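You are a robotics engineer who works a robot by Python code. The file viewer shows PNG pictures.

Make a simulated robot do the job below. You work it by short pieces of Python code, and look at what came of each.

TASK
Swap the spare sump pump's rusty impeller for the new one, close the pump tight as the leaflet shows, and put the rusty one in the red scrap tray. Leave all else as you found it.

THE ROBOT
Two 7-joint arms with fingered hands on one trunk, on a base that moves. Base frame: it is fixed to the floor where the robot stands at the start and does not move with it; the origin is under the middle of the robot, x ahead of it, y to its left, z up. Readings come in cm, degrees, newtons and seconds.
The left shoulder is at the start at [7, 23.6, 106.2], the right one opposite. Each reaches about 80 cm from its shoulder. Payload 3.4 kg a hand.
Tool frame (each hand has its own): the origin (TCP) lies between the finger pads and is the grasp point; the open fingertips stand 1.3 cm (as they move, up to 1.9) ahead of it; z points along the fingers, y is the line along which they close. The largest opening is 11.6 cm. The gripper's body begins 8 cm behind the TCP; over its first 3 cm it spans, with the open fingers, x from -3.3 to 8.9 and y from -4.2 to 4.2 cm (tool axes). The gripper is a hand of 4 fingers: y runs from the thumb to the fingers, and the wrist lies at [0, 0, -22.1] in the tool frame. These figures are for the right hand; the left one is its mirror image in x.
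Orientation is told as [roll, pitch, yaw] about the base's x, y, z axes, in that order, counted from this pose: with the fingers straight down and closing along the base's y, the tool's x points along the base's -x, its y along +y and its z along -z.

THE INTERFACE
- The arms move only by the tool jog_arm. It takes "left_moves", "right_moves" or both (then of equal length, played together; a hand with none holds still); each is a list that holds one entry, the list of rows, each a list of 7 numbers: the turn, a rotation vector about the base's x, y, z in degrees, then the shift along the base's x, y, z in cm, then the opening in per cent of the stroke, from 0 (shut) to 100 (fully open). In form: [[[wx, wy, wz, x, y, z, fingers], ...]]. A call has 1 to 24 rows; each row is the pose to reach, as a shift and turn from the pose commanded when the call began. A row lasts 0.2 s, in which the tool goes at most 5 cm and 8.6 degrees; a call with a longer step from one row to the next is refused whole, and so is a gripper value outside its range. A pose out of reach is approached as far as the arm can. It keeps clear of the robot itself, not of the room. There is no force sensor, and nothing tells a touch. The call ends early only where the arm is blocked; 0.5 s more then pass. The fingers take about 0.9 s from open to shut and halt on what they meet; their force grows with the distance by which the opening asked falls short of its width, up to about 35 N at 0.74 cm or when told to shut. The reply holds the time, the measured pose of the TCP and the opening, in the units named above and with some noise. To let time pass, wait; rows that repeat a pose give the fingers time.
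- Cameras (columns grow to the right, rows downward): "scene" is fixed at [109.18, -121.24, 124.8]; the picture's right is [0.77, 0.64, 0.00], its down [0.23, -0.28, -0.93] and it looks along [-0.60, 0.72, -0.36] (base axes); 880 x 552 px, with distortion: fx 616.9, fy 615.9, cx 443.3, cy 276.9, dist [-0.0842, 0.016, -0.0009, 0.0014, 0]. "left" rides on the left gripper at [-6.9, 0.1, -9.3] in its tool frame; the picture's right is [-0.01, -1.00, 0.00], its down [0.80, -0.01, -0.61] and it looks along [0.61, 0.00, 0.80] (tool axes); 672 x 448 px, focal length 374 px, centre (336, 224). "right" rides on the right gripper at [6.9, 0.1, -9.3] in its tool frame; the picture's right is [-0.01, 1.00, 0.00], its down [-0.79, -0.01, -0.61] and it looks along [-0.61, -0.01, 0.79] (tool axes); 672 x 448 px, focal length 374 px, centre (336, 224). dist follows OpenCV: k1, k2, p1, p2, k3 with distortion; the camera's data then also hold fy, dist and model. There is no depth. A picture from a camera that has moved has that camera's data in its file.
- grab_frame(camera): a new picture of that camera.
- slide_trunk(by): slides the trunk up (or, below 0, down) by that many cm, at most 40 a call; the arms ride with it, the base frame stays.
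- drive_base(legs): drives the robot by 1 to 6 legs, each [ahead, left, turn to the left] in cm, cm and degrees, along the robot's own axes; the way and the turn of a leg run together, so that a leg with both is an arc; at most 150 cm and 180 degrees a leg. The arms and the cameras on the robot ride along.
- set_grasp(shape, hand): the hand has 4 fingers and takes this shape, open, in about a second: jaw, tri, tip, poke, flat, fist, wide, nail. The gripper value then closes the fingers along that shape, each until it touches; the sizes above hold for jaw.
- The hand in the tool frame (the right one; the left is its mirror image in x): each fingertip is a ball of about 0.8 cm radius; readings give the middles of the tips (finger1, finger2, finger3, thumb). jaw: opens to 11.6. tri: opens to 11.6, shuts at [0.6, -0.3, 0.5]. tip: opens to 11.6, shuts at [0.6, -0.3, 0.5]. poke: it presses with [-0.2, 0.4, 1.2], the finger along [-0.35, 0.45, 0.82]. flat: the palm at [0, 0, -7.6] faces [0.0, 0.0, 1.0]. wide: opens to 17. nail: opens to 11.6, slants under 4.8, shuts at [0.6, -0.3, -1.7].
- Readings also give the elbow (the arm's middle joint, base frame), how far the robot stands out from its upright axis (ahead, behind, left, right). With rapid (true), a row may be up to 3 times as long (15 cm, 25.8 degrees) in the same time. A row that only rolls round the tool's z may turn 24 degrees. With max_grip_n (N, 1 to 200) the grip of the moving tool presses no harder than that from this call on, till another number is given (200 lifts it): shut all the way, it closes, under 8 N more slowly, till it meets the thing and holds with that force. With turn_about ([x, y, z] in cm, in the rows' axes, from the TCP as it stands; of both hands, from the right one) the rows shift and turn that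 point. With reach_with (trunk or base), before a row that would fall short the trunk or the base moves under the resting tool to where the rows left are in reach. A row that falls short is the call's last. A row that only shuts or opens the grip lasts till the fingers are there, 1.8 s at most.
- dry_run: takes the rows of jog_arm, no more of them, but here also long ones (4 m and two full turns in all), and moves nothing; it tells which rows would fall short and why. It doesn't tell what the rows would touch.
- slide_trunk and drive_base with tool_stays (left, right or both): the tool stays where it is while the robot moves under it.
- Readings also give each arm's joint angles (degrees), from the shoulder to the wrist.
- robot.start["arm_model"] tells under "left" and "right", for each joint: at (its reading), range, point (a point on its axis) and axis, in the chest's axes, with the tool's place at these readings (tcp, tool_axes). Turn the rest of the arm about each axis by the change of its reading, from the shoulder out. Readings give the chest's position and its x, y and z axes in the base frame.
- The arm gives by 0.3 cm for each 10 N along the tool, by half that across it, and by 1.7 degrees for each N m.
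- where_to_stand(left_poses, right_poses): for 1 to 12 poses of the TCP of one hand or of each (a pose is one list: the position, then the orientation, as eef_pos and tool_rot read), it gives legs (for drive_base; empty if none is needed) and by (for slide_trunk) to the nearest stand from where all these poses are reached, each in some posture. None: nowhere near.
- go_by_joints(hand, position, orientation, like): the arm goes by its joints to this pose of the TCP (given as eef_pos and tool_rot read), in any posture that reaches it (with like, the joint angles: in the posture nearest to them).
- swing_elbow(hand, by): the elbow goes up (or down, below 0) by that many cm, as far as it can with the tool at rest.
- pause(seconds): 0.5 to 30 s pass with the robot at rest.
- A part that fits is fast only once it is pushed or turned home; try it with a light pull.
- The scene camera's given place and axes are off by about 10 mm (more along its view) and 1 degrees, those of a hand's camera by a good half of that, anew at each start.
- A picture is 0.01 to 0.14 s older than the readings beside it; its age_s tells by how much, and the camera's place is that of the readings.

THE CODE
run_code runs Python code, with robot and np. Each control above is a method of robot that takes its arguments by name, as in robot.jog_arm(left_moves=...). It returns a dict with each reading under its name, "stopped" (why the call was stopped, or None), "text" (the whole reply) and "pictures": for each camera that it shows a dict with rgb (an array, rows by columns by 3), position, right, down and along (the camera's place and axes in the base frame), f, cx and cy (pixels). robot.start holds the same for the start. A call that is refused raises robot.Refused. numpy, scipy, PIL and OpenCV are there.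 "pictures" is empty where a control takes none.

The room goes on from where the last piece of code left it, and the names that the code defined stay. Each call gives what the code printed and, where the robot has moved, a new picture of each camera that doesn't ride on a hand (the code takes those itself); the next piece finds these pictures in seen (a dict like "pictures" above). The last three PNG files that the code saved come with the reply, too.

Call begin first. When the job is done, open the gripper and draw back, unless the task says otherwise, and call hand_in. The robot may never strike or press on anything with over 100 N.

Request:
begin()

```text
The code runs in /workdir/runs/start0.
t: 0.0
left_eef_pos: [40.55, -6.64, 117.7]
left_tool_rot: [0.0, 0.2, 0.1]
left_finger_gap: 11.61
left_shape: jaw
left_fingertips: [[-1.83, 6.57, 0.44], [1.89, 6.62, 0.59], [1.97, -6.63, 0.4], [-1.94, -6.55, 0.45]]
left_joint angles: [137.2, -11.4, -94.6, 39.9, -47.3, 115.1, -30.6]
left_elbow: [25.06, 15.09, 125.42]
right_eef_pos: [27.25, -42.27, 110.13]
right_tool_rot: [0.1, 0.1, 0.0]
right_finger_gap: 11.6
right_shape: jaw
right_fingertips: [[1.86, 6.57, 0.53], [-1.93, 6.53, 0.43], [-1.93, -6.57, 0.57], [1.89, -6.65, 0.51]]
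right_joint angles: [39.8, 118.9, -4.3, 110.0, 127.3, -115.2, -73.0]
right_elbow: [0.97, -47.36, 117.99]
trunk travel left (down, up): [-56.8, 37.2]
robot x, y, heading: [-0.12, 0.01, -0.2]
stands out: [50.2, 26.3, 29.6, 55.0]
chest position: [0.16, -0.25, 106.22]
chest axes: [[1.0, 0.0, -0.0016], [0.0, 1.0, 0.0019], [0.0016, -0.0019, 1.0]]
at 0 s; pictures: scene
```

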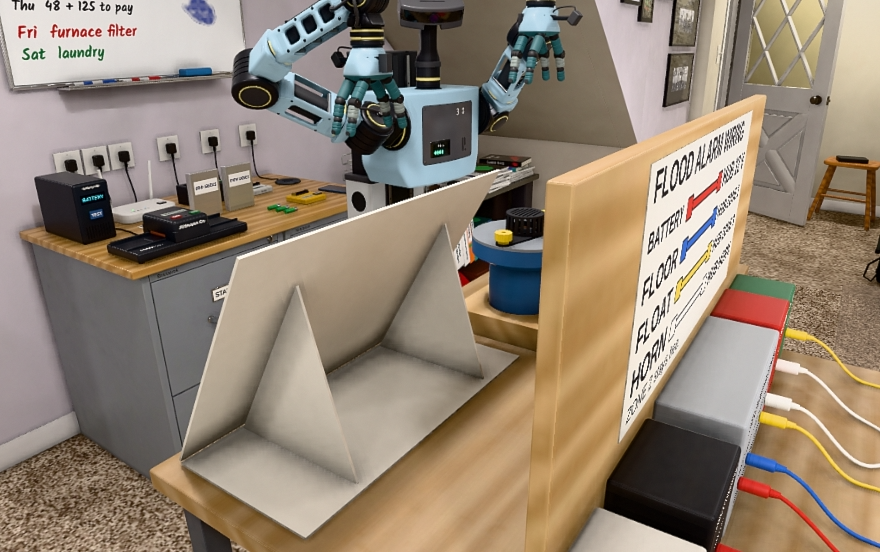

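```python
from PIL import Image
import json
def save(p,name):
    Image.fromarray(np.asarray(p['rgb']).astype(np.uint8)).save(name)
for c in ['left','right']:
    r=robot.grab_frame(camera=c)
    p=r['pictures'][c]
    save(p,c+'.png')
    print({k:v for k,v in p.items() if k!='rgb'})
print(r['text'])
print(robot.start['arm_model'])
print([m for m in dir(robot) if not m.startswith('_')])
```

```text
{'position': array([ 47.59,  -6.46, 126.91]), 'right': array([ 1.210e-02, -9.999e-01, -5.000e-04]), 'down': array([-0.7943, -0.0099,  0.6074]), 'along': array([-0.6074, -0.007 , -0.7943]), 'f': 374.3, 'cx': 336.0, 'cy': 224.0, 'age_s': 0.017}
{'position': array([ 20.39, -42.15, 119.55]), 'right': array([7.2e-03, 1.0e+00, 7.0e-04]), 'down': array([ 0.796 , -0.0061,  0.6052]), 'along': array([ 0.6052, -0.0038, -0.7961]), 'f': 374.3, 'cx': 336.0, 'cy': 224.0, 'age_s': 0.037}
taken
{'left': {'at': [137.22, -11.35, -94.59, 39.91, -47.28, 115.06, -30.65], 'range': [[-66.0, 170.0], [-23.0, 147.0], [-147.0, 147.0], [2.0, 144.0], [-164.0, 164.0], [-115.0, 115.0], [-172.0, 172.0]], 'point': [[6.83, 17.12, -0.01], [6.83, 23.81, -0.02], [12.28, 22.21, 5.89], [24.79, 15.66, 19.13], [30.67, 9.9, 25.04], [40.21, -6.14, 33.85], [40.22, -6.15, 28.35]], 'axis': [[0.0, -1.0, 0.0019], [-0.7351, 0.0013, 0.678], [-0.6647, 0.1955, -0.7211], [0.7434, 0.0771, -0.6644], [-0.4622, 0.7772, -0.427], [0.8595, 0.5112, 0.0], [-0.0018, 0.0032, 1.0]], 'slides': [False, False, False, False, False, False, False], 'tcp': [40.25, -6.21, 11.71], 'tool_axes': [[-1.0, -0.0016, -0.0018], [-0.0016, 1.0, -0.0032], [0.0018, -0.0032, -1.0]]}, 'right': {'at': [39.78, 118.87, -4.26, 109.97, 127.34, -115.19, -73.0], 'range': [[-66.0, 170.0], [-23.0, 147.0], [-147.0, 147.0], [2.0, 144.0], [-164.0, 164.0], [-115.0, 115.0], [-172.0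, 172.0]], 'point': [[6.83, -16.72, 0.05], [6.83, -23.41, 0.06], [4.29, -30.59, 3.12], [0.67, -47.44, 11.94], [9.02, -47.25, 17.66], [26.86, -41.75, 26.47], [26.87, -41.77, 20.97]], 'axis': [[0.0, -1.0, 0.0019], [-0.7675, -0.0012, -0.6411], [-0.3096, -0.875, 0.3722], [-0.5028, 0.4829, 0.7169], [0.8643, 0.2661, 0.4269], [0.2928, -0.9562, 0.0033], [0.0023, -0.0028, -1.0]], 'slides': [False, False, False, False, False, False, False], 'tcp': [26.91, -41.82, 4.33], 'tool_axes': [[-1.0, -0.0004, -0.0023], [-0.0004, 1.0, -0.0028], [0.0023, -0.0028, -1.0]]}}
['Refused', 'start']
at 0 s; pictures: left.png, right.png
```

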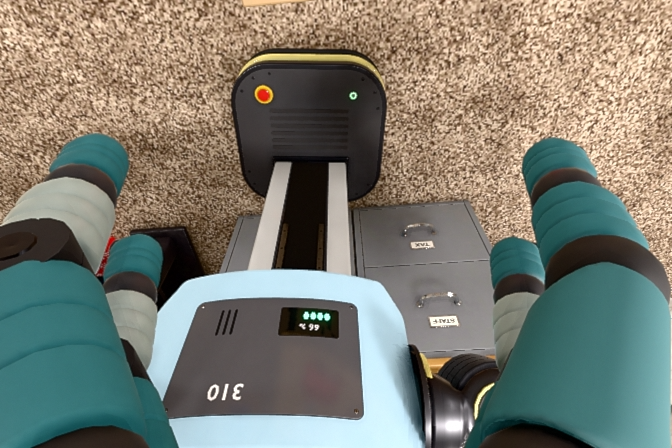

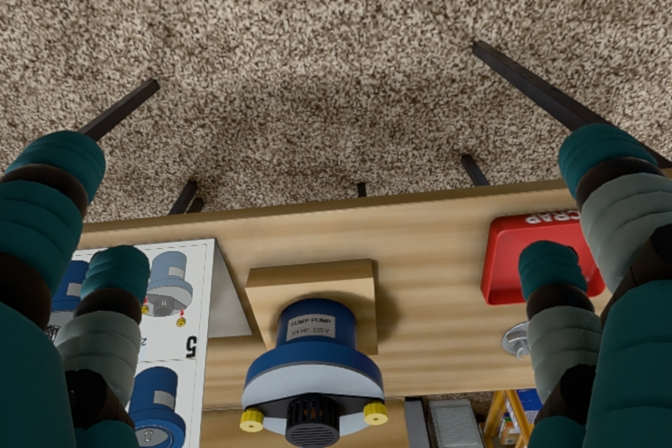

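```python
from scipy.spatial.transform import Rotation as Rot
import cv2, pickle
R0=np.diag([-1.,1,-1])
def rpy2R(rpy): return Rot.from_euler('xyz',rpy,degrees=True).as_matrix()@R0
def R2rpy(R): return Rot.from_matrix(R@R0.T).as_euler('xyz',degrees=True)
S={'last':robot.start}
cmd={h:{'p':np.array(robot.start[h+'_eef_pos'],float),'R':rpy2R(robot.start[h+'_tool_rot']),'g':100.} for h in ['left','right']}
def upd(r):
    S['last']=r
    return r
def sync(h,r=None):
    r=r or S['last']
    cmd[h]['p']=np.array(r[h+'_eef_pos'],float); cmd[h]['R']=rpy2R(r[h+'_tool_rot'])
def st(h=None,r=None):
    r=r or S['last']
    for k in ([h] if h else ['left','right']):
        print(k,'pos',r[k+'_eef_pos'],'rot',r[k+'_tool_rot'],'gap',r[k+'_finger_gap'],'q',r[k+'_joint angles'],'elb',r[k+'_elbow'])
    print(' t',r['t'],'stopped',r.get('stopped'))
def mkrows(h,p=None,R=None,g=None,step=3.0,astep=6.0,n=None):
    c=cmd[h]
    p=c['p'] if p is None else np.array(p,float)
    R=c['R'] if R is None else (np.array(R) if np.ndim(R)==2 else rpy2R(R))
    g=c['g'] if g is None else g
    d=p-c['p']; w=Rot.from_matrix(R@c['R'].T).as_rotvec(degrees=True)
    if n is None: n=int(max(1,np.ceil(np.linalg.norm(d)/step),np.ceil(np.linalg.norm(w)/astep)))
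    return p,R,g,d,w,n
def move(h,p=None,R=None,g=None,step=3.0,astep=6.0,n=None,quiet=False,**kw):
    p,R,g,d,w,n=mkrows(h,p,R,g,step,astep,n)
    k=0
    while k<n:
        m=min(24,n-k)
        rows=[list(map(float,list(w*(i+1)/n)+list(d*(i+1)/n)+[g])) for i in range(m)]
        r=upd(robot.jog_arm(**{h+'_moves':[rows]},**kw))
        if r['stopped']:
            print('STOPPED',r['stopped']); print(r['text'][:600]); sync(h); cmd[h]['g']=g
            st(h); return r
        cmd[h]['p']=cmd[h]['p']+d*m/n; cmd[h]['R']=Rot.from_rotvec(w*m/n,degrees=True).as_matrix()@cmd[h]['R']; cmd[h]['g']=g
        k+=m
    if not quiet: st(h)
    return r
def dry(h,p=None,R=None,n=None):
    p,R,g,d,w,n=mkrows(h,p,R,None,5,8,n)
    n=min(n,24)
    rows=[list(map(float,list(w*(i+1)/n)+list(d*(i+1)/n)+[g])) for i in range(n)]
    r=robot.dry_run(**{h+'_moves':[rows]})
    print(r['text']); return r
P={}
def snap(c,name,flip=False,scale=1):
    r=robot.grab_frame(camera=c); p=r['pictures'][c]; P[name]=p
    im=Image.fromarray(np.asarray(p['rgb']).astype(np.uint8))
    if flip: im=im.rotate(180)
    if scale!=1: im=im.resize((int(im.width*scale),int(im.height*scale)),Image.LANCZOS)
    im.save(name+'.png'); return p
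def ray(p,u,v):
    d=np.array(p['along'])+np.array(p['right'])*(u-p['cx'])/p['f']+np.array(p['down'])*(v-p['cy'])/p['f']
    return np.array(p['position'],float),d/np.linalg.norm(d)
def onz(p,u,v,z):
    o,d=ray(p,u,v); return o+d*(z-o[2])/d[2]
def proj(p,X):
    d=np.array(X,float)-np.array(p['position']); z=d@np.array(p['along'])
    return np.stack([p['cx']+p['f']*(d@np.array(p['right']))/z,p['cy']+p['f']*(d@np.array(p['down']))/z],-1)
def tri(obs):
    A=np.zeros((3,3));b=np.zeros(3)
    for p,u,v in obs:
        o,d=ray(p,u,v);M=np.eye(3)-np.outer(d,d);A+=M;b+=M@o
    X=np.linalg.solve(A,b)
    return X,[np.round(proj(p,X)-[u,v],1).tolist() for p,u,v in obs]
P['a0']=p
dry('right',[30,-42,115],[0,-25,0])
move('right',[30,-42,115],[0,-25,0])
snap('right','a1',True,1.5)
```

```text
every row is in reach
right fingertips at the last pose, as now bent (base frame): [[28.4, -35.2, 113.9], [31.8, -35.2, 115.5], [31.8, -48.4, 115.5], [28.4, -48.4, 113.9]]
right pos [29.89, -41.92, 115.05] rot [0.1, -24.9, -0.1] gap 11.6 q [55.1, 123.7, -9.6, 112.9, 126.6, -99.1, -76.0] elb [-3.61, -46.38, 117.13]
 t 2.4 stopped None
at 2 s; pictures: scene, a1.png
```

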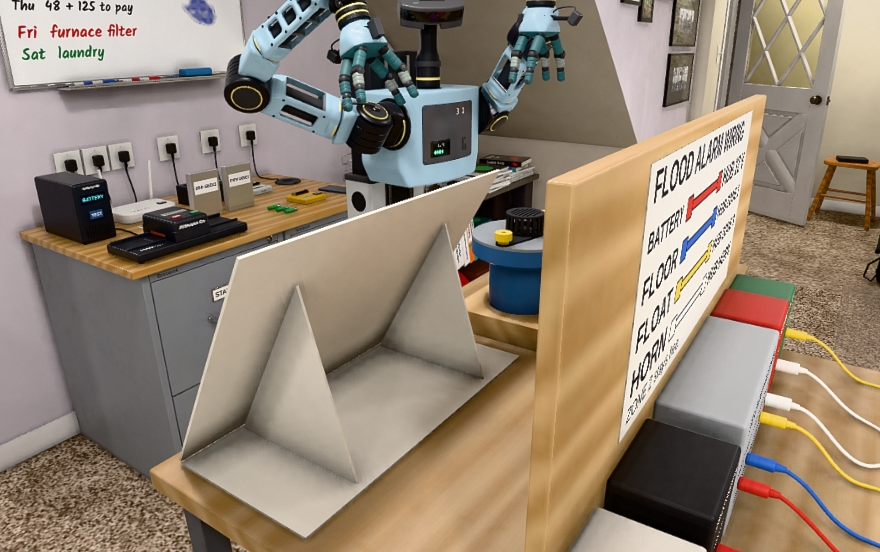

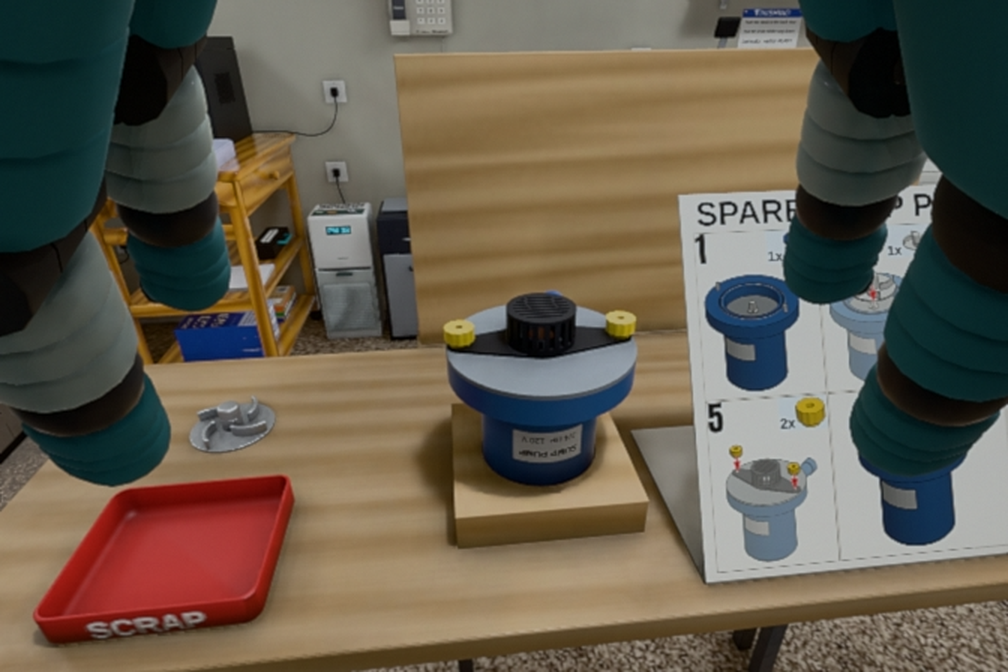

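```python
dry('right',[33,-70,108],[0,-30,-8])
move('right',[33,-70,108],[0,-30,-8])
snap('right','a2',True,2)
```

```text
every row is in reach
right fingertips at the last pose, as now bent (base frame): [[32.5, -63.1, 106.8], [35.7, -63.6, 108.7], [33.9, -76.6, 108.7], [30.6, -76.2, 106.8]]
right pos [32.8, -69.86, 108.18] rot [-0.1, -30.2, -7.9] gap 11.6 q [54.5, 110.0, -29.8, 66.9, 104.7, -91.4, -115.2] elb [2.21, -49.95, 112.94]
 t 5.1 stopped None
at 5 s; pictures: scene, a2.png
```

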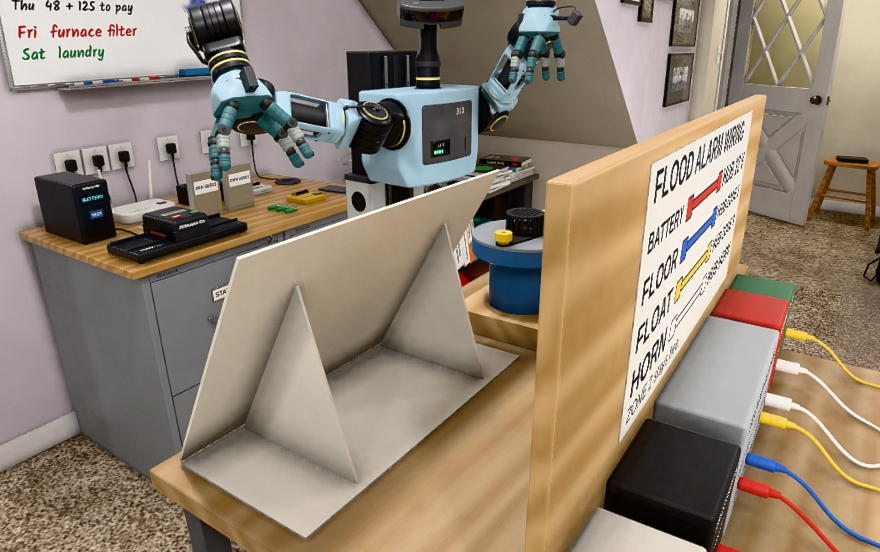

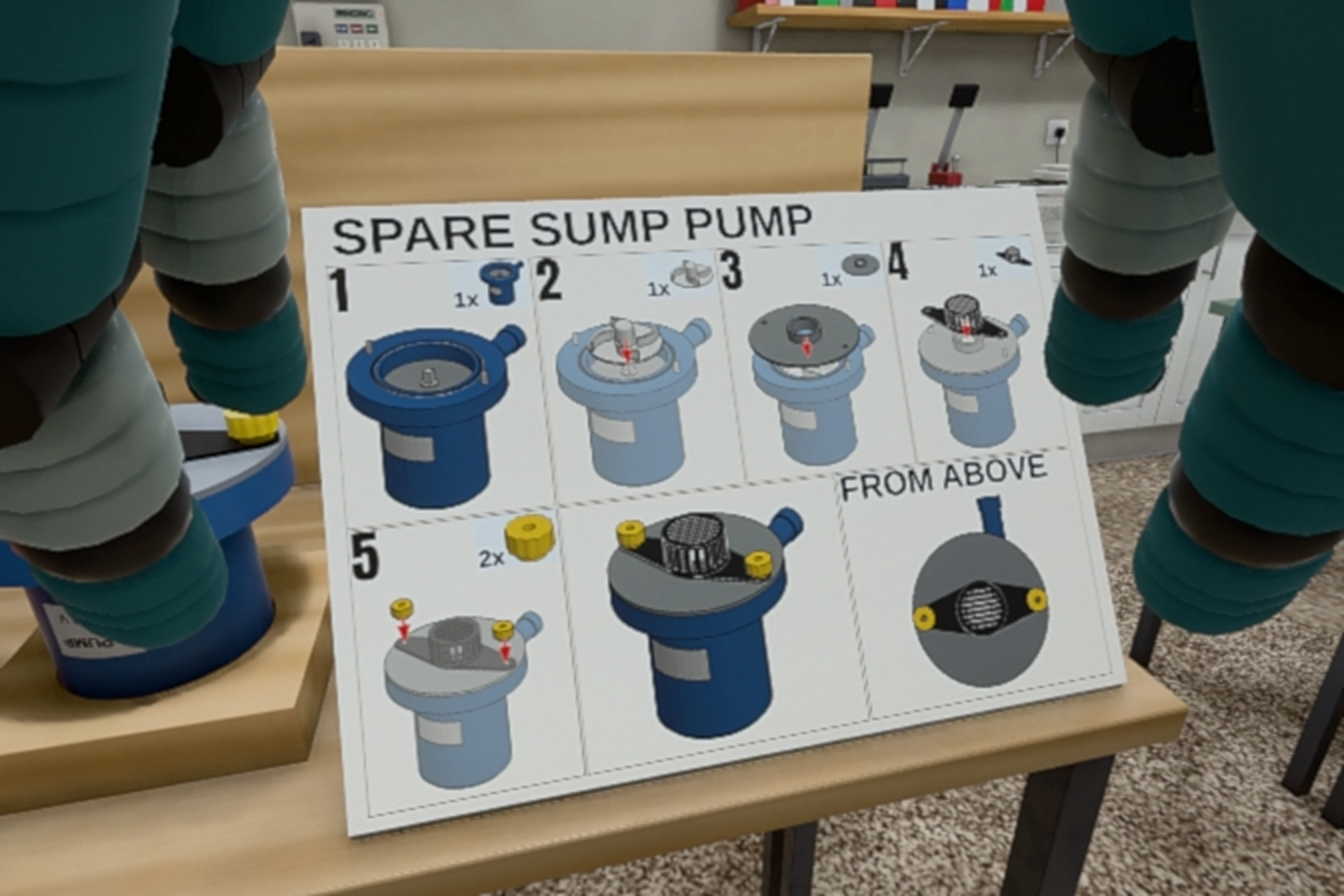

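```python
def F(name,U,V,s): return (P[name],672-U/s,448-V/s)
print('nutR',tri([F('a1',620,318,1.5),F('a2',253,412,2),(P['a0'],252,421)]))
print('leaf TL',tri([F('a1',679,195,1.5),F('a2',302,208,2)]))
print('leaf BL',tri([F('a1',706,583,1.5),F('a2',349,838,2),(P['a0'],215,238)]))
print('block FR top',tri([F('a1',648,501,1.5),F('a2',305,720,2),(P['a0'],246,285)]))
print('block FR bot',tri([F('a1',644,531,1.5),F('a2',307,762,2),(P['a0'],250,268)]))
print('nutL',tri([F('a1',459,327,1.5),(P['a0'],376,415)]))
for nm,U,V in [('imp',232,428),('tray FL',45,640),('tray FR',258,622),('tray BR',292,492),('tray BL',105,505),('edge',300,650),('edge2',1000,560),('back',150,365),('board',420,345)]:
    print(nm,onz(*F('a1',U,V,1.5),75))
```

```text
nutR (array([ 62.34474753, -51.7163727 ,  99.74719054]), [[0.9, -1.1], [-0.5, 3.0], [-0.3, -1.9]])
leaf TL (array([ 63.39577976, -55.6836305 , 109.78426713]), [[0.6, -1.6], [-0.3, 1.9]])
leaf BL (array([ 49.00970305, -57.21591833,  83.72909923]), [[0.9, 0.5], [-0.9, 5.8], [-0.4, -4.3]])
block FR top (array([ 55.15836058, -53.95085573,  85.8082827 ]), [[1.0, -2.1], [-1.3, 7.6], [-0.4, -3.8]])
block FR bot (array([ 54.49147641, -53.76303214,  83.36093741]), [[0.6, -0.1], [-0.9, 5.4], [-0.2, -3.8]])
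nutL (array([ 53.41996341, -38.91466541, 103.67355668]), [[0.3, -0.2], [-0.3, 0.2]])
imp [81.00795499 -5.5497414  75.        ]
tray FL [50.94671811 -1.96445589 75.        ]
tray FR [ 52.39291805 -19.83508181  75.        ]
tray BR [ 68.72967353 -17.56162527  75.        ]
tray BL [67.02428097  2.78362374 75.        ]
edge [ 49.72988176 -24.40055156  75.        ]
edge2 [ 58.05408869 -90.76167771  75.        ]
back [97.98831327 14.70030603 75.        ]
board [103.75494649 -27.94659429  75.        ]
at 5 s; pictures: none, as the robot has not moved
```

```python
move('right',[45,-66,106],[0,-32,0])
snap('right','a3',True,2)
move('right',[46,-82,106],[0,-32,3])
snap('right','a4',True,2)
```

```text
right pos [44.98, -65.94, 106.03] rot [0.0, -31.9, 0.1] gap 11.6 q [3.0, 105.0, 12.5, 59.6, 110.2, -82.1, -116.5] elb [9.38, -49.85, 113.87]
 t 7.0 stopped None
right pos [45.29, -71.81, 106.23] rot [0.0, -32.2, 1.1] gap 11.6 q [-42.7, 120.6, 25.6, 13.1, 142.1, -87.6, -143.2] elb [19.31, -46.53, 115.23]
 t 8.3 stopped None
at 8 s; pictures: scene, a3.png, a4.png
```

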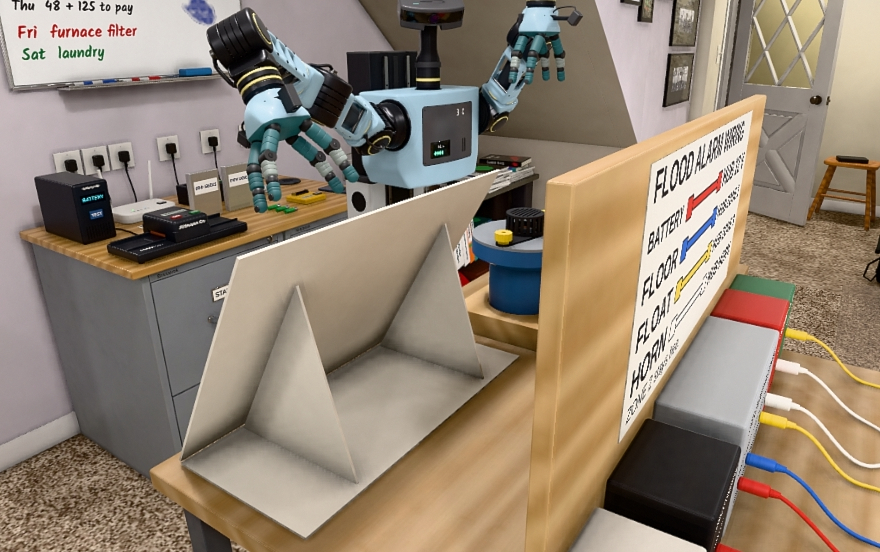

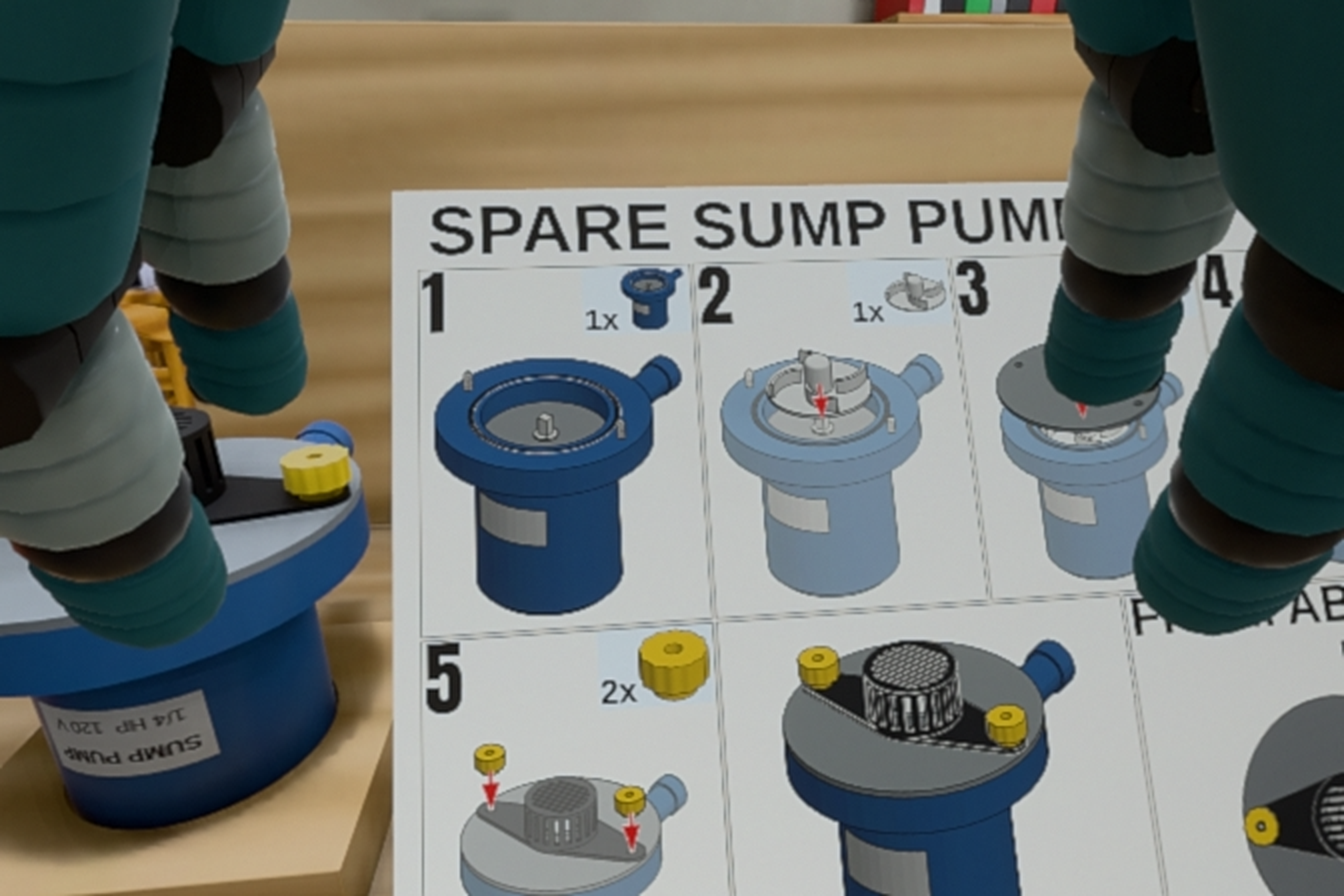

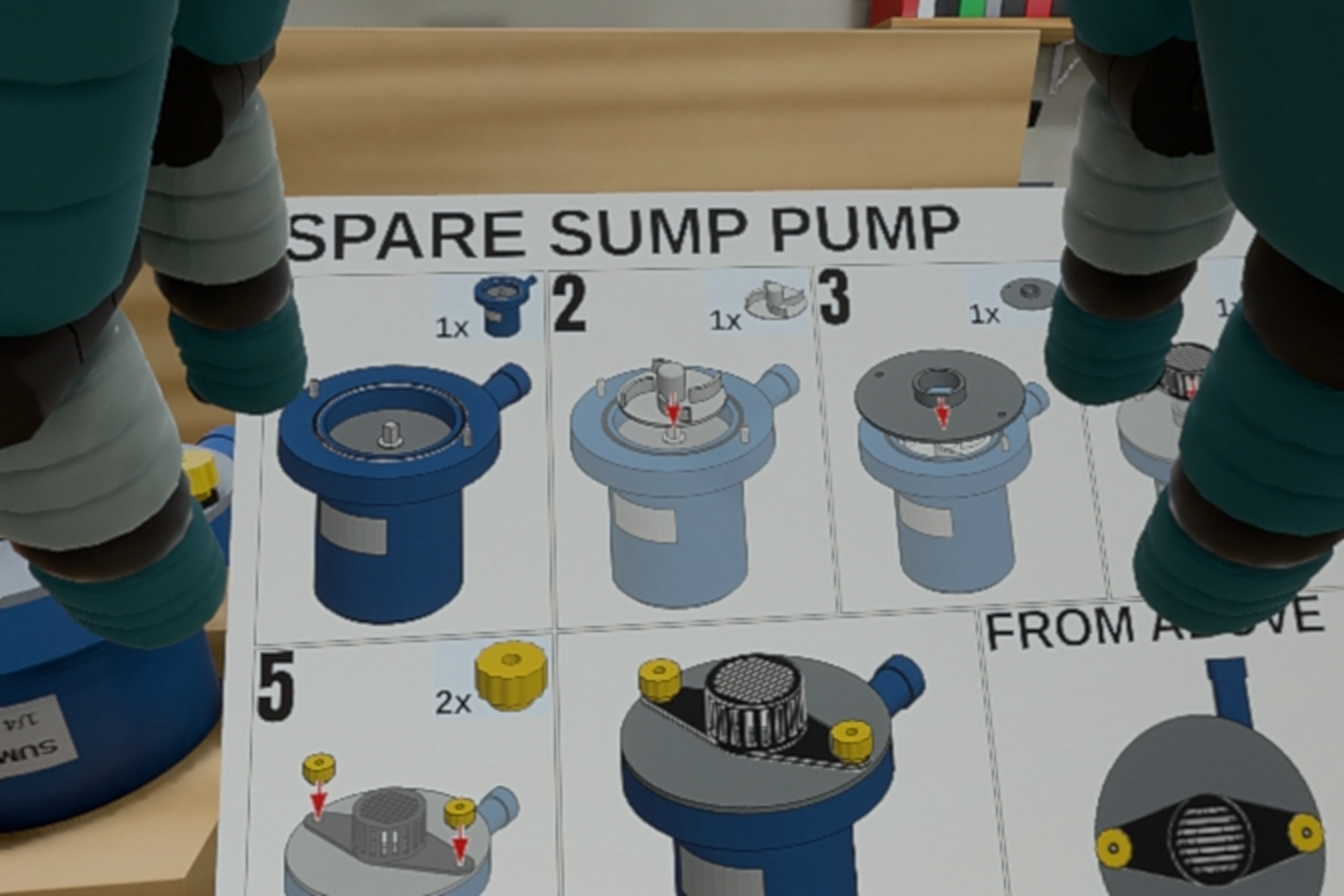

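```python
print(S['last']['text'])
sync('right')
def move(h,p=None,R=None,g=None,step=3.0,astep=6.0,n=None,quiet=False,**kw):
    p,R,g,d,w,n=mkrows(h,p,R,g,step,astep,n)
    k=0
    while k<n:
        m=min(24,n-k)
        rows=[list(map(float,list(w*(i+1)/n)+list(d*(i+1)/n)+[g])) for i in range(m)]
        r=upd(robot.jog_arm(**{h+'_moves':[rows]},**kw))
        cmd[h]['p']=cmd[h]['p']+d*m/n; cmd[h]['R']=Rot.from_rotvec(w*m/n,degrees=True).as_matrix()@cmd[h]['R']; cmd[h]['g']=g
        e=np.linalg.norm(np.array(r[h+'_eef_pos'])-cmd[h]['p']); ea=Rot.from_matrix(rpy2R(r[h+'_tool_rot'])@cmd[h]['R'].T).magnitude()*57.3
        head=r['text'].split('\nt:')[0] if not r['text'].startswith('t:') else ''
        if head: print('MSG:',head)
        if r['stopped'] or e>1.0 or ea>4:
            print('OFF by',round(e,2),round(ea,1),'stopped:',r['stopped']); sync(h); st(h); S['ok']=False; return r
        k+=m
    S['ok']=True
    if not quiet: st(h)
    return r
move('right',[36,-50,112],[0,-20,0])
snap('right','a5',True,1.5)
for nm,u,v in [('legL',476,43),('legR',156,82),('leg3',467,157),('leg4',192,183),('leg5',362,184)]:
    print(nm,onz(P['a0'],u,v,0))
for nm,U,V in [('imp',232,428),('tray FL',45,640),('tray FR',258,622),('edge',300,650),('edge2',1000,560),('back',150,365),('board',420,345)]:
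    print(nm,onz(*F('a1',U,V,1.5),83))
```

```text
t: 8.3
left_eef_pos: [40.6, -6.65, 117.67]
left_tool_rot: [0.1, 0.2, 0.1]
left_finger_gap: 11.61
left_shape: jaw
left_fingertips: [[-1.83, 6.57, 0.44], [1.89, 6.62, 0.59], [1.97, -6.63, 0.4], [-1.94, -6.55, 0.45]]
left_joint angles: [137.4, -11.4, -94.6, 39.6, -47.2, 115.3, -30.8]
left_elbow: [24.88, 15.26, 125.36]
right_eef_pos: [45.29, -71.81, 106.23]
right_tool_rot: [0.0, -32.2, 1.1]
right_finger_gap: 11.6
right_shape: jaw
right_fingertips: [[1.86, 6.57, 0.53], [-1.93, 6.53, 0.43], [-1.93, -6.57, 0.57], [1.89, -6.65, 0.51]]
right_joint angles: [-42.7, 120.6, 25.6, 13.1, 142.1, -87.6, -143.2]
right_elbow: [19.31, -46.53, 115.23]
right hand out of reach, approached as far as the arm can: row 3 (row 3: the arm is stretched; short by 2.2 cm and 0.0 degrees)
right joints allow a turn about the tool's z of: [310.0, -30.0]
trunk travel left (down, up): [-56.8, 37.2]
robot x, y, heading: [-0.12, 0.01, -0.2]
stands out: [50.3, 26.3, 29.6, 79.4]
chest position: [0.21, -0.3, 106.02]
chest axes: [[1.0, 0.0001, -0.0024], [-0.0001, 1.0, 0.0025], [0.0024, -0.0025, 1.0]]
right pos [35.99, -49.87, 111.83] rot [-0.3, -19.8, -0.3] gap 11.6 q [38.8, 110.6, -3.8, 96.5, 111.3, -103.1, -85.1] elb [3.18, -49.46, 115.35]
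 t 10.9 stopped None
legL [44.87913392 -1.1632693   0.        ]
legR [ 55.31644576 -98.35567208   0.        ]
leg3 [81.90262895  3.76658877  0.        ]
leg4 [ 9.17930817e+01 -9.58993076e+01  1.42108547e-14]
leg5 [ 92.70316364 -32.93924426   0.        ]
imp [ 70.2715634  -11.89407054  83.        ]
tray FL [45.4772975  -8.93695595 83.        ]
tray FR [ 46.67011156 -23.67650418  83.        ]
edge [ 44.47366069 -27.44206683  83.        ]
edge2 [ 51.33939947 -82.17618884  83.        ]
back [84.27682605  4.80800537 83.        ]
board [ 89.03309866 -30.3668143   83.        ]
at 11 s; pictures: scene, a5.png
```

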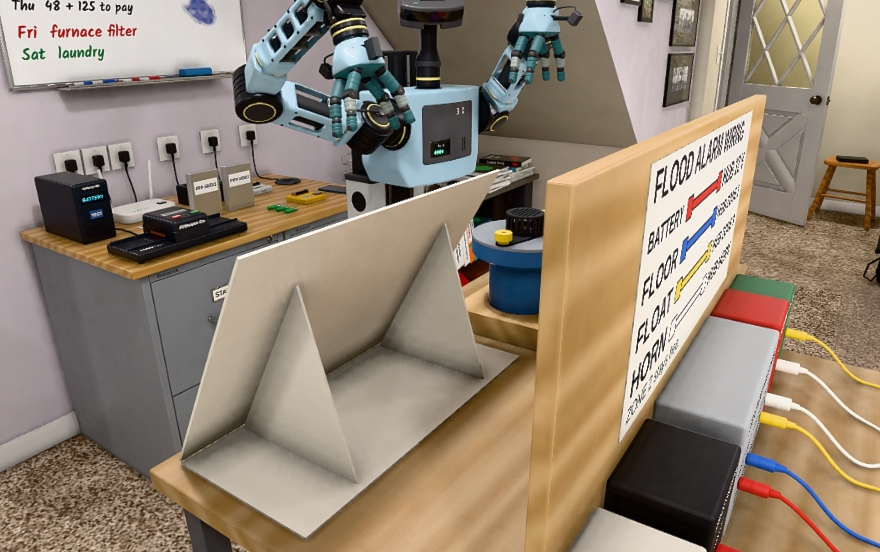

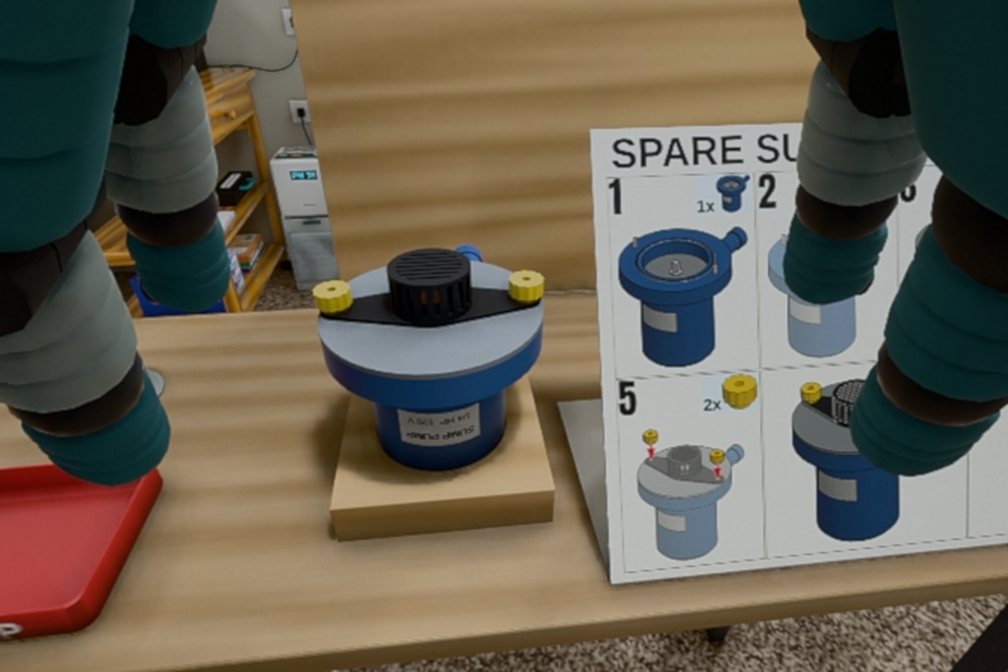

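```python
r=upd(robot.slide_trunk(by=14)); st()
r=upd(robot.drive_base(legs=[[15,-32,0]])); print(r['text'])
sync('left');sync('right')
```

```text
left pos [40.77, -6.65, 131.66] rot [0.1, 0.3, 0.1] gap 11.61 q [137.2, -11.5, -94.5, 39.5, -47.4, 115.3, -30.8] elb [25.22, 15.51, 138.92]
right pos [36.11, -49.91, 125.88] rot [0.0, -19.8, -0.2] gap 11.6 q [38.1, 111.5, -3.6, 96.0, 112.2, -102.8, -85.5] elb [3.12, -49.16, 129.44]
 t 13.2 stopped None
t: 16.1
left_eef_pos: [55.54, -39.0, 131.71]
left_tool_rot: [0.2, 0.3, 0.1]
left_finger_gap: 11.61
left_shape: jaw
left_fingertips: [[-1.83, 6.57, 0.44], [1.89, 6.62, 0.59], [1.97, -6.63, 0.4], [-1.94, -6.55, 0.45]]
left_joint angles: [137.2, -11.7, -94.5, 39.2, -47.4, 115.5, -30.9]
left_elbow: [39.9, -16.98, 139.39]
right_eef_pos: [50.69, -82.07, 125.73]
right_tool_rot: [0.1, -19.8, -0.3]
right_finger_gap: 11.6
right_shape: jaw
right_fingertips: [[1.86, 6.57, 0.53], [-1.93, 6.53, 0.43], [-1.93, -6.57, 0.57], [1.89, -6.65, 0.51]]
right_joint angles: [38.0, 111.5, -3.5, 95.8, 112.2, -102.8, -85.6]
right_elbow: [18.07, -81.12, 129.8]
trunk travel left (down, up): [-70.7, 23.3]
robot x, y, heading: [14.84, -31.86, 0.2]
stands out: [50.3, 26.3, 29.5, 57.6]
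chest position: [14.96, -32.45, 119.91]
chest axes: [[1.0, -0.0014, -0.0023], [0.0014, 1.0, 0.0033], [0.0023, -0.0033, 1.0]]
at 16 s; pictures: scene
```

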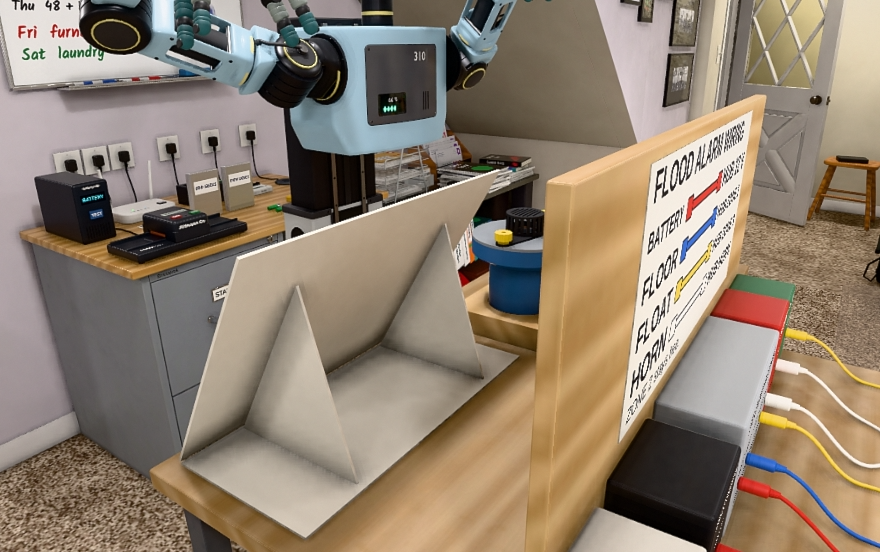

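```python
from scipy.optimize import least_squares
AM=robot.start['arm_model']
def fk(h,q,r=None,full=False):
    r=r or S['last']; m=AM[h]
    T=np.eye(4); pts=[]
    for i in range(7):
        a=np.array(m['axis'][i]);a=a/np.linalg.norm(a);p=np.array(m['point'][i])
        pts.append(T[:3,:3]@p+T[:3,3])
        Ri=Rot.from_rotvec(a*np.radians(q[i]-m['at'][i])).as_matrix()
        Ti=np.eye(4);Ti[:3,:3]=Ri;Ti[:3,3]=p-Ri@p
        T=T@Ti
    C=np.array(r['chest axes']).T; c=np.array(r['chest position'])
    p=c+C@(T[:3,:3]@np.array(m['tcp'])+T[:3,3]); R=C@T[:3,:3]@np.array(m['tool_axes']).T
    if full: return p,R,[c+C@x for x in pts]
    return p,R
for h in ['left','right']:
    p,R=fk(h,S['last'][h+'_joint angles']); print(p,R2rpy(R))
def iks(h,p,rpy,N=40,seed=0):
    rng=np.random.default_rng(seed); Rt=rpy2R(rpy); lim=np.array(AM[h]['range']); out=[]
    def f(q):
        pp,R=fk(h,q); mid=lim.mean(1); half=(lim[:,1]-lim[:,0])/2
        return np.r_[pp-p,Rot.from_matrix(R@Rt.T).as_rotvec()*30,0.3*((q-mid)/half)**3]
    for i in range(N):
        s=least_squares(f,rng.uniform(lim[:,0]+5,lim[:,1]-5),bounds=(lim[:,0],lim[:,1]),max_nfev=60)
        if np.linalg.norm(s.fun[:6])<0.1 and not any(np.abs(s.x-o).max()<15 for o in out):
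            out.append(s.x); print(np.round(s.x),'elbow',np.round(fk(h,s.x,full=True)[2][3]),round(s.cost,3))
    return out
print('L view');_=iks('left',np.array([57,-18,112]),[-20,0,0],15)
print('L view2');_=iks('left',np.array([57,-22,108]),[0,25,90],15)
print('R');_=iks('right',np.array([61,-45,102]),[0,0,0],15)
```

```text
[ 55.21293476 -38.74500523 131.59663878] [ 0.10902141  0.14386903 -0.01728627]
[ 50.49671422 -82.011812   125.83212165] [ -0.07614269 -19.76219293  -0.36520498]
L view
[109.  57. -89. 111. -63.  85. -33.] elbow [ 38.  13. 126.] 0.011
[-38. 130.  52. 111. 134. -70. 136.] elbow [ 35.  11. 134.] 0.049
[-36. 131.  50. 111. -44.  69. -45.] elbow [ 35.  10. 135.] 0.024
L view2
[ 99.  55. -86. 114. -68.  77.  60.] elbow [ 40.  12. 123.] 0.008
[-42. 134.  50. 114. -44.  57.  46.] elbow [ 37.  10. 134.] 0.03
[  90.   54.  -76.  114.  108.  -81. -118.] elbow [ 40.  12. 121.] 0.017
R
[ 110.   37. -107.  102.  -75.   83.  151.] elbow [ 44. -70. 127.] 0.035
[-59. 147.  60. 102. -66.  74. 148.] elbow [ 43. -69. 131.] 0.098
[104.  38. -99. 102. 100. -88. -28.] elbow [ 44. -71. 125.] 0.016
at 16 s; pictures: none, as the robot has not moved
```

```python
move('left',[55,-15,124],[0,0,30])
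move('left',[57,-18,112],[0,15,80])
snap('left','b0',True,2)
move('right',[48,-48,120],[0,-10,0])
move('right',[50,-44,112],[0,-10,0])
snap('right','b1',True,2)
```

```text
left pos [54.78, -14.89, 123.8] rot [0.0, -0.2, 29.9] gap 11.61 q [140.1, 42.5, -104.5, 98.0, -51.3, 104.9, -4.0] elb [36.5, 7.78, 136.52]
 t 18.6 stopped None
left pos [56.9, -17.78, 112.04] rot [-0.1, 14.9, 79.9] gap 11.61 q [132.8, 49.6, -116.2, 108.9, -51.5, 79.1, 41.8] elb [37.23, 10.69, 132.54]
 t 21.7 stopped None
right pos [47.98, -47.66, 120.26] rot [-0.3, -10.1, 0.0] gap 11.6 q [-8.0, 137.3, 50.6, 123.9, 138.8, -82.3, -30.9] elb [26.69, -72.27, 141.01]
 t 25.1 stopped None
right pos [50.08, -43.77, 112.24] rot [-0.3, -10.1, 0.0] gap 11.6 q [-29.5, 139.9, 60.2, 128.5, 123.5, -74.3, -16.6] elb [34.09, -71.2, 138.79]
 t 26.7 stopped None
at 27 s; pictures: scene, b0.png, b1.png
```

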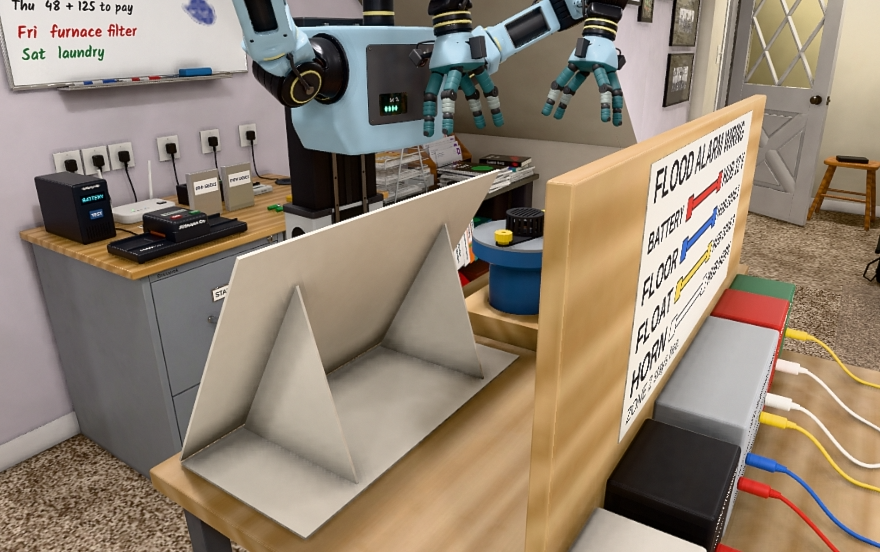

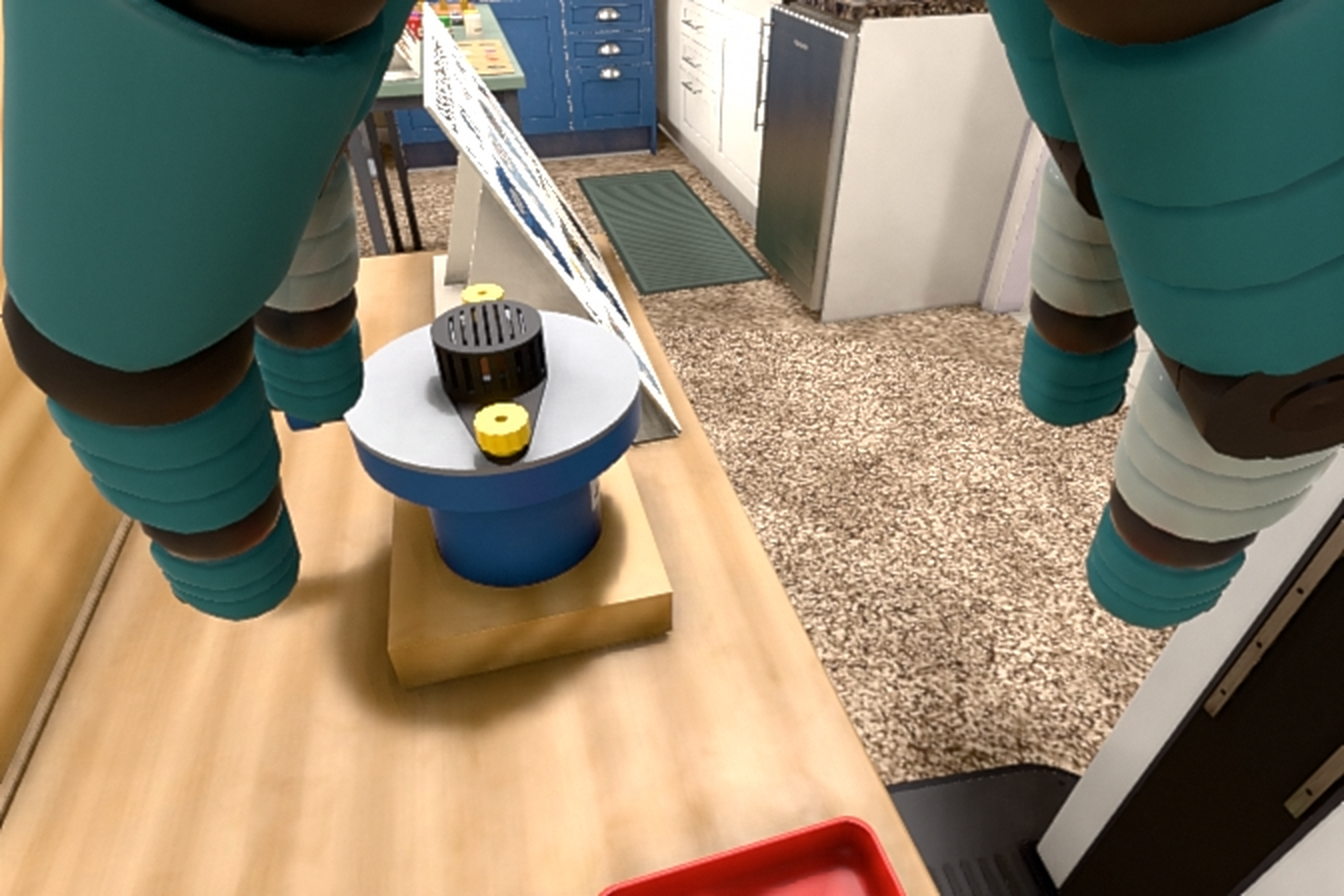

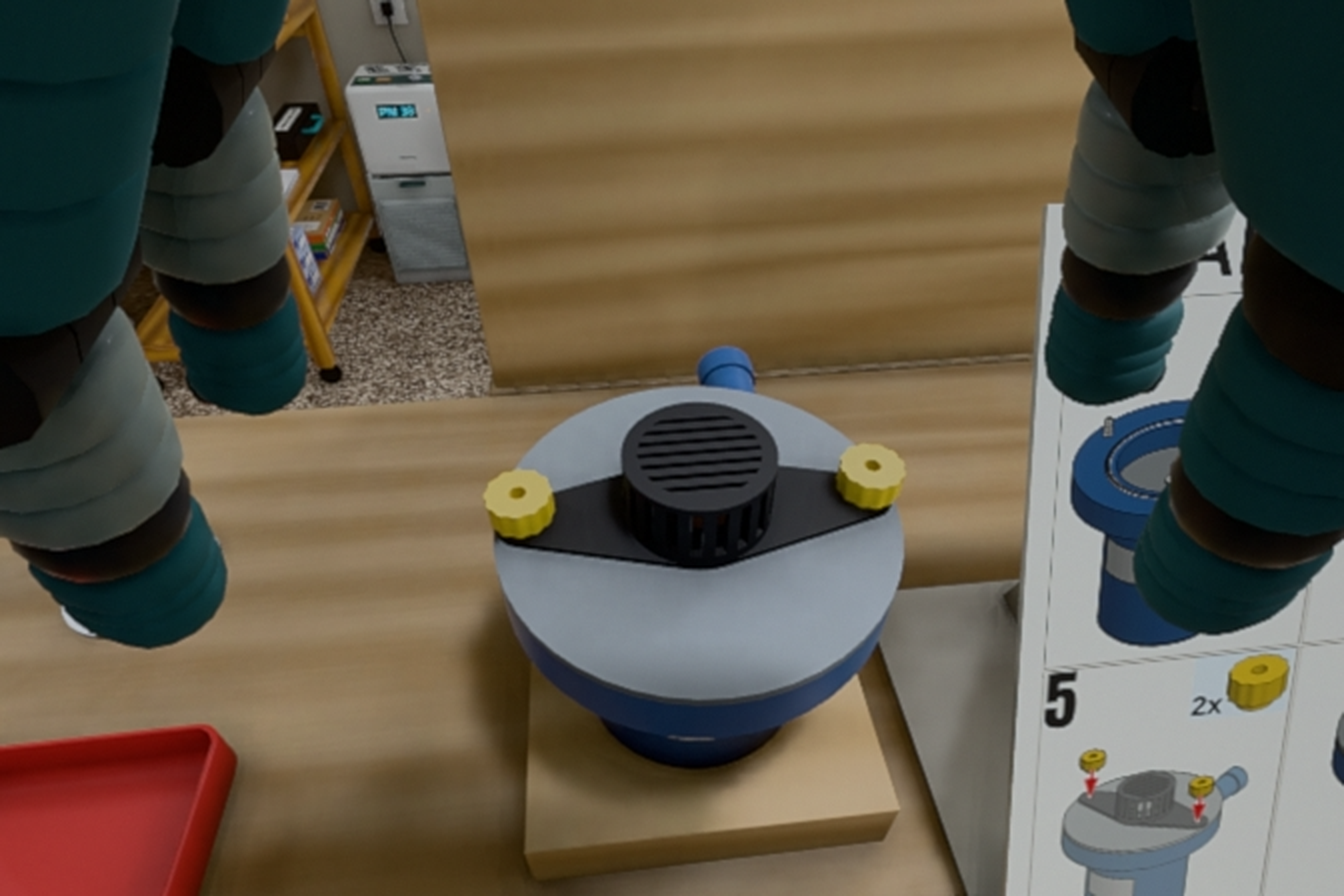

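```python
r=robot.grab_frame(camera='right'); print(r.keys())
PC=np.array([61.5,-44.5,100])
def viewpose(yaw,back,z,pitch=0,sign=1):
    # camera looks along heading yaw (right hand); TCP 'back' cm short of the pump centre
    d=np.array([np.cos(np.radians(yaw)),np.sin(np.radians(yaw)),0])
    return np.r_[(PC-d*back)[:2],z]
views=[(0,4,115,0),(-45,4,115,0),(-90,4,115,0),(-135,2,116,5),(-90,7,110,-5),(-40,6,109,0),(0,6,108,0),(0,0,116,20),(45,2,117,5),(90,0,118,10),(0,12,110,-25)]
for i,(yaw,back,z,pitch) in enumerate(views):
    move('right',viewpose(yaw,back,z),[0,pitch,yaw],quiet=True)
    if not S['ok']: break
    robot.pause(seconds=0.5)
    snap('right','cr%d'%i,True)
st('right')
def sheet(names,out,cols=3,flip=True,s=1.0):
    ims=[np.asarray(P[n]['rgb']).astype(np.uint8) for n in names]
    ims=[cv2.resize(im[::-1,::-1] if flip else im,None,fx=s,fy=s,interpolation=cv2.INTER_AREA if s<1 else cv2.INTER_CUBIC) for im in ims]
    while len(ims)%cols: ims.append(np.zeros_like(ims[0]))
    Image.fromarray(np.vstack([np.hstack(ims[i:i+cols]) for i in range(0,len(ims),cols)])).save(out)
sheet(['cr%d'%i for i in range(len(views))],'sheet.png',3,s=0.7)
```

```text
dict_keys(['stopped', 'text', 'taken', 'pictures'])
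OFF by 0.66 11.2 stopped: None
right pos [58.5, -42.28, 115.18] rot [0.1, -0.2, -33.8] gap 11.6 q [-65.5, 146.3, 91.3, 98.0, 112.3, -101.5, 10.4] elb [44.01, -68.18, 130.32]
 t 30.9 stopped None
right pos [58.5, -42.28, 115.18] rot [0.1, -0.2, -33.8] gap 11.6 q [-65.5, 146.3, 91.3, 98.0, 112.3, -101.5, 10.4] elb [44.01, -68.18, 130.32]
 t 30.9 stopped None
Traceback (most recent call last):
  File "code10", line 19, in <module>
    sheet(['cr%d'%i for i in range(len(views))],'sheet.png',3,s=0.7)
    ~~~~~^^^^^^^^^^^^^^^^^^^^^^^^^^^^^^^^^^^^^^^^^^^^^^^^^^^^^^^^^^^
  File "code10", line 15, in sheet
    ims=[np.asarray(P[n]['rgb']).astype(np.uint8) for n in names]
                    ~^^^
KeyError: 'cr1'
at 31 s; pictures: scene, cr0.png
```

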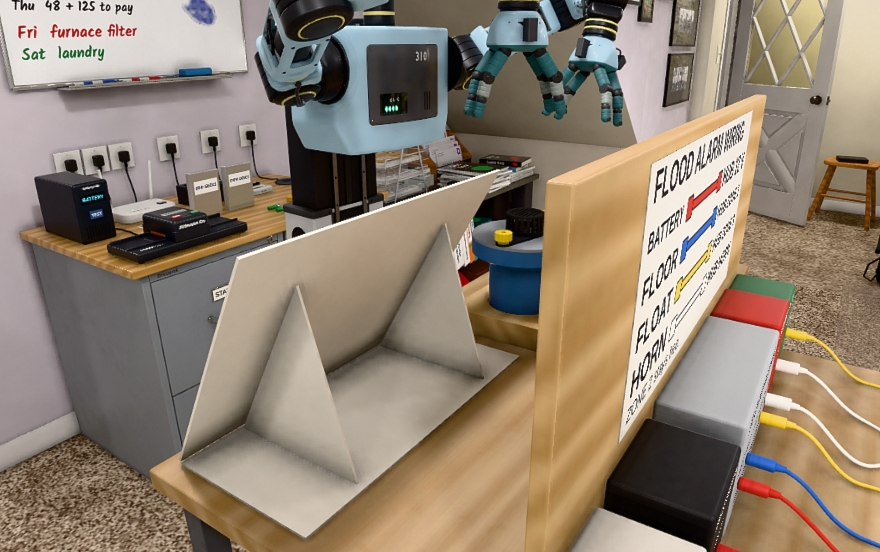

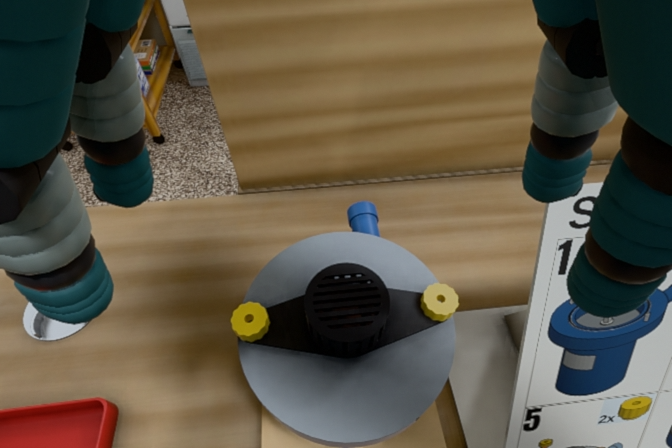

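```python
print(S['last']['text'].split('right_elbow')[1])
r=upd(robot.slide_trunk(by=10)); sync('left');sync('right')
move('right',[50,-60,126],[0,0,0])
_=iks('right',np.array([50,-60,126]),[0,0,0],15)
_=iks('right',np.array([62,-52,101]),[0,0,0],15)
```

```text
: [44.01, -68.18, 130.32]
right hand out of reach, approached as far as the arm can: row 7 (row 7: joint 1, 2 at its end (1 is at the shoulder); short by 0.5 cm and 6.0 degrees)
right joints allow a turn about the tool's z of: [160.0, -180.0]
trunk travel left (down, up): [-70.7, 23.3]
robot x, y, heading: [14.85, -31.86, 0.2]
stands out: [50.0, 26.3, 50.2, 42.6]
chest position: [15.15, -31.95, 120.08]
chest axes: [[1.0, -0.0013, -0.0027], [0.0013, 1.0, -0.0003], [0.0027, 0.0003, 1.0]]
right pos [49.97, -60.2, 125.94] rot [-0.1, 0.0, 0.0] gap 11.6 q [-40.0, 108.5, 71.4, 120.8, 118.4, -107.0, -39.1] elb [29.74, -80.72, 138.29]
 t 34.6 stopped None
[129.  72. -97. 121. -64. 109. 142.] elbow [ 31. -81. 137.] 0.059
[ -1. 126.  24. 121. -49.  88. 128.] elbow [ 25. -77. 147.] 0.029
[ 126.   73.  -94.  121.  116. -110.  -38.] elbow [ 31. -81. 136.] 0.05
[ 85.  49. -96. 102. -95.  81. 143.] elbow [ 42. -74. 128.] 0.026
[-62. 143.  42. 102. -72.  57. 140.] elbow [ 43. -70. 139.] 0.087
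[ 75.  49. -84. 102.  79. -87. -38.] elbow [ 41. -74. 125.] 0.011
at 35 s; pictures: scene
```

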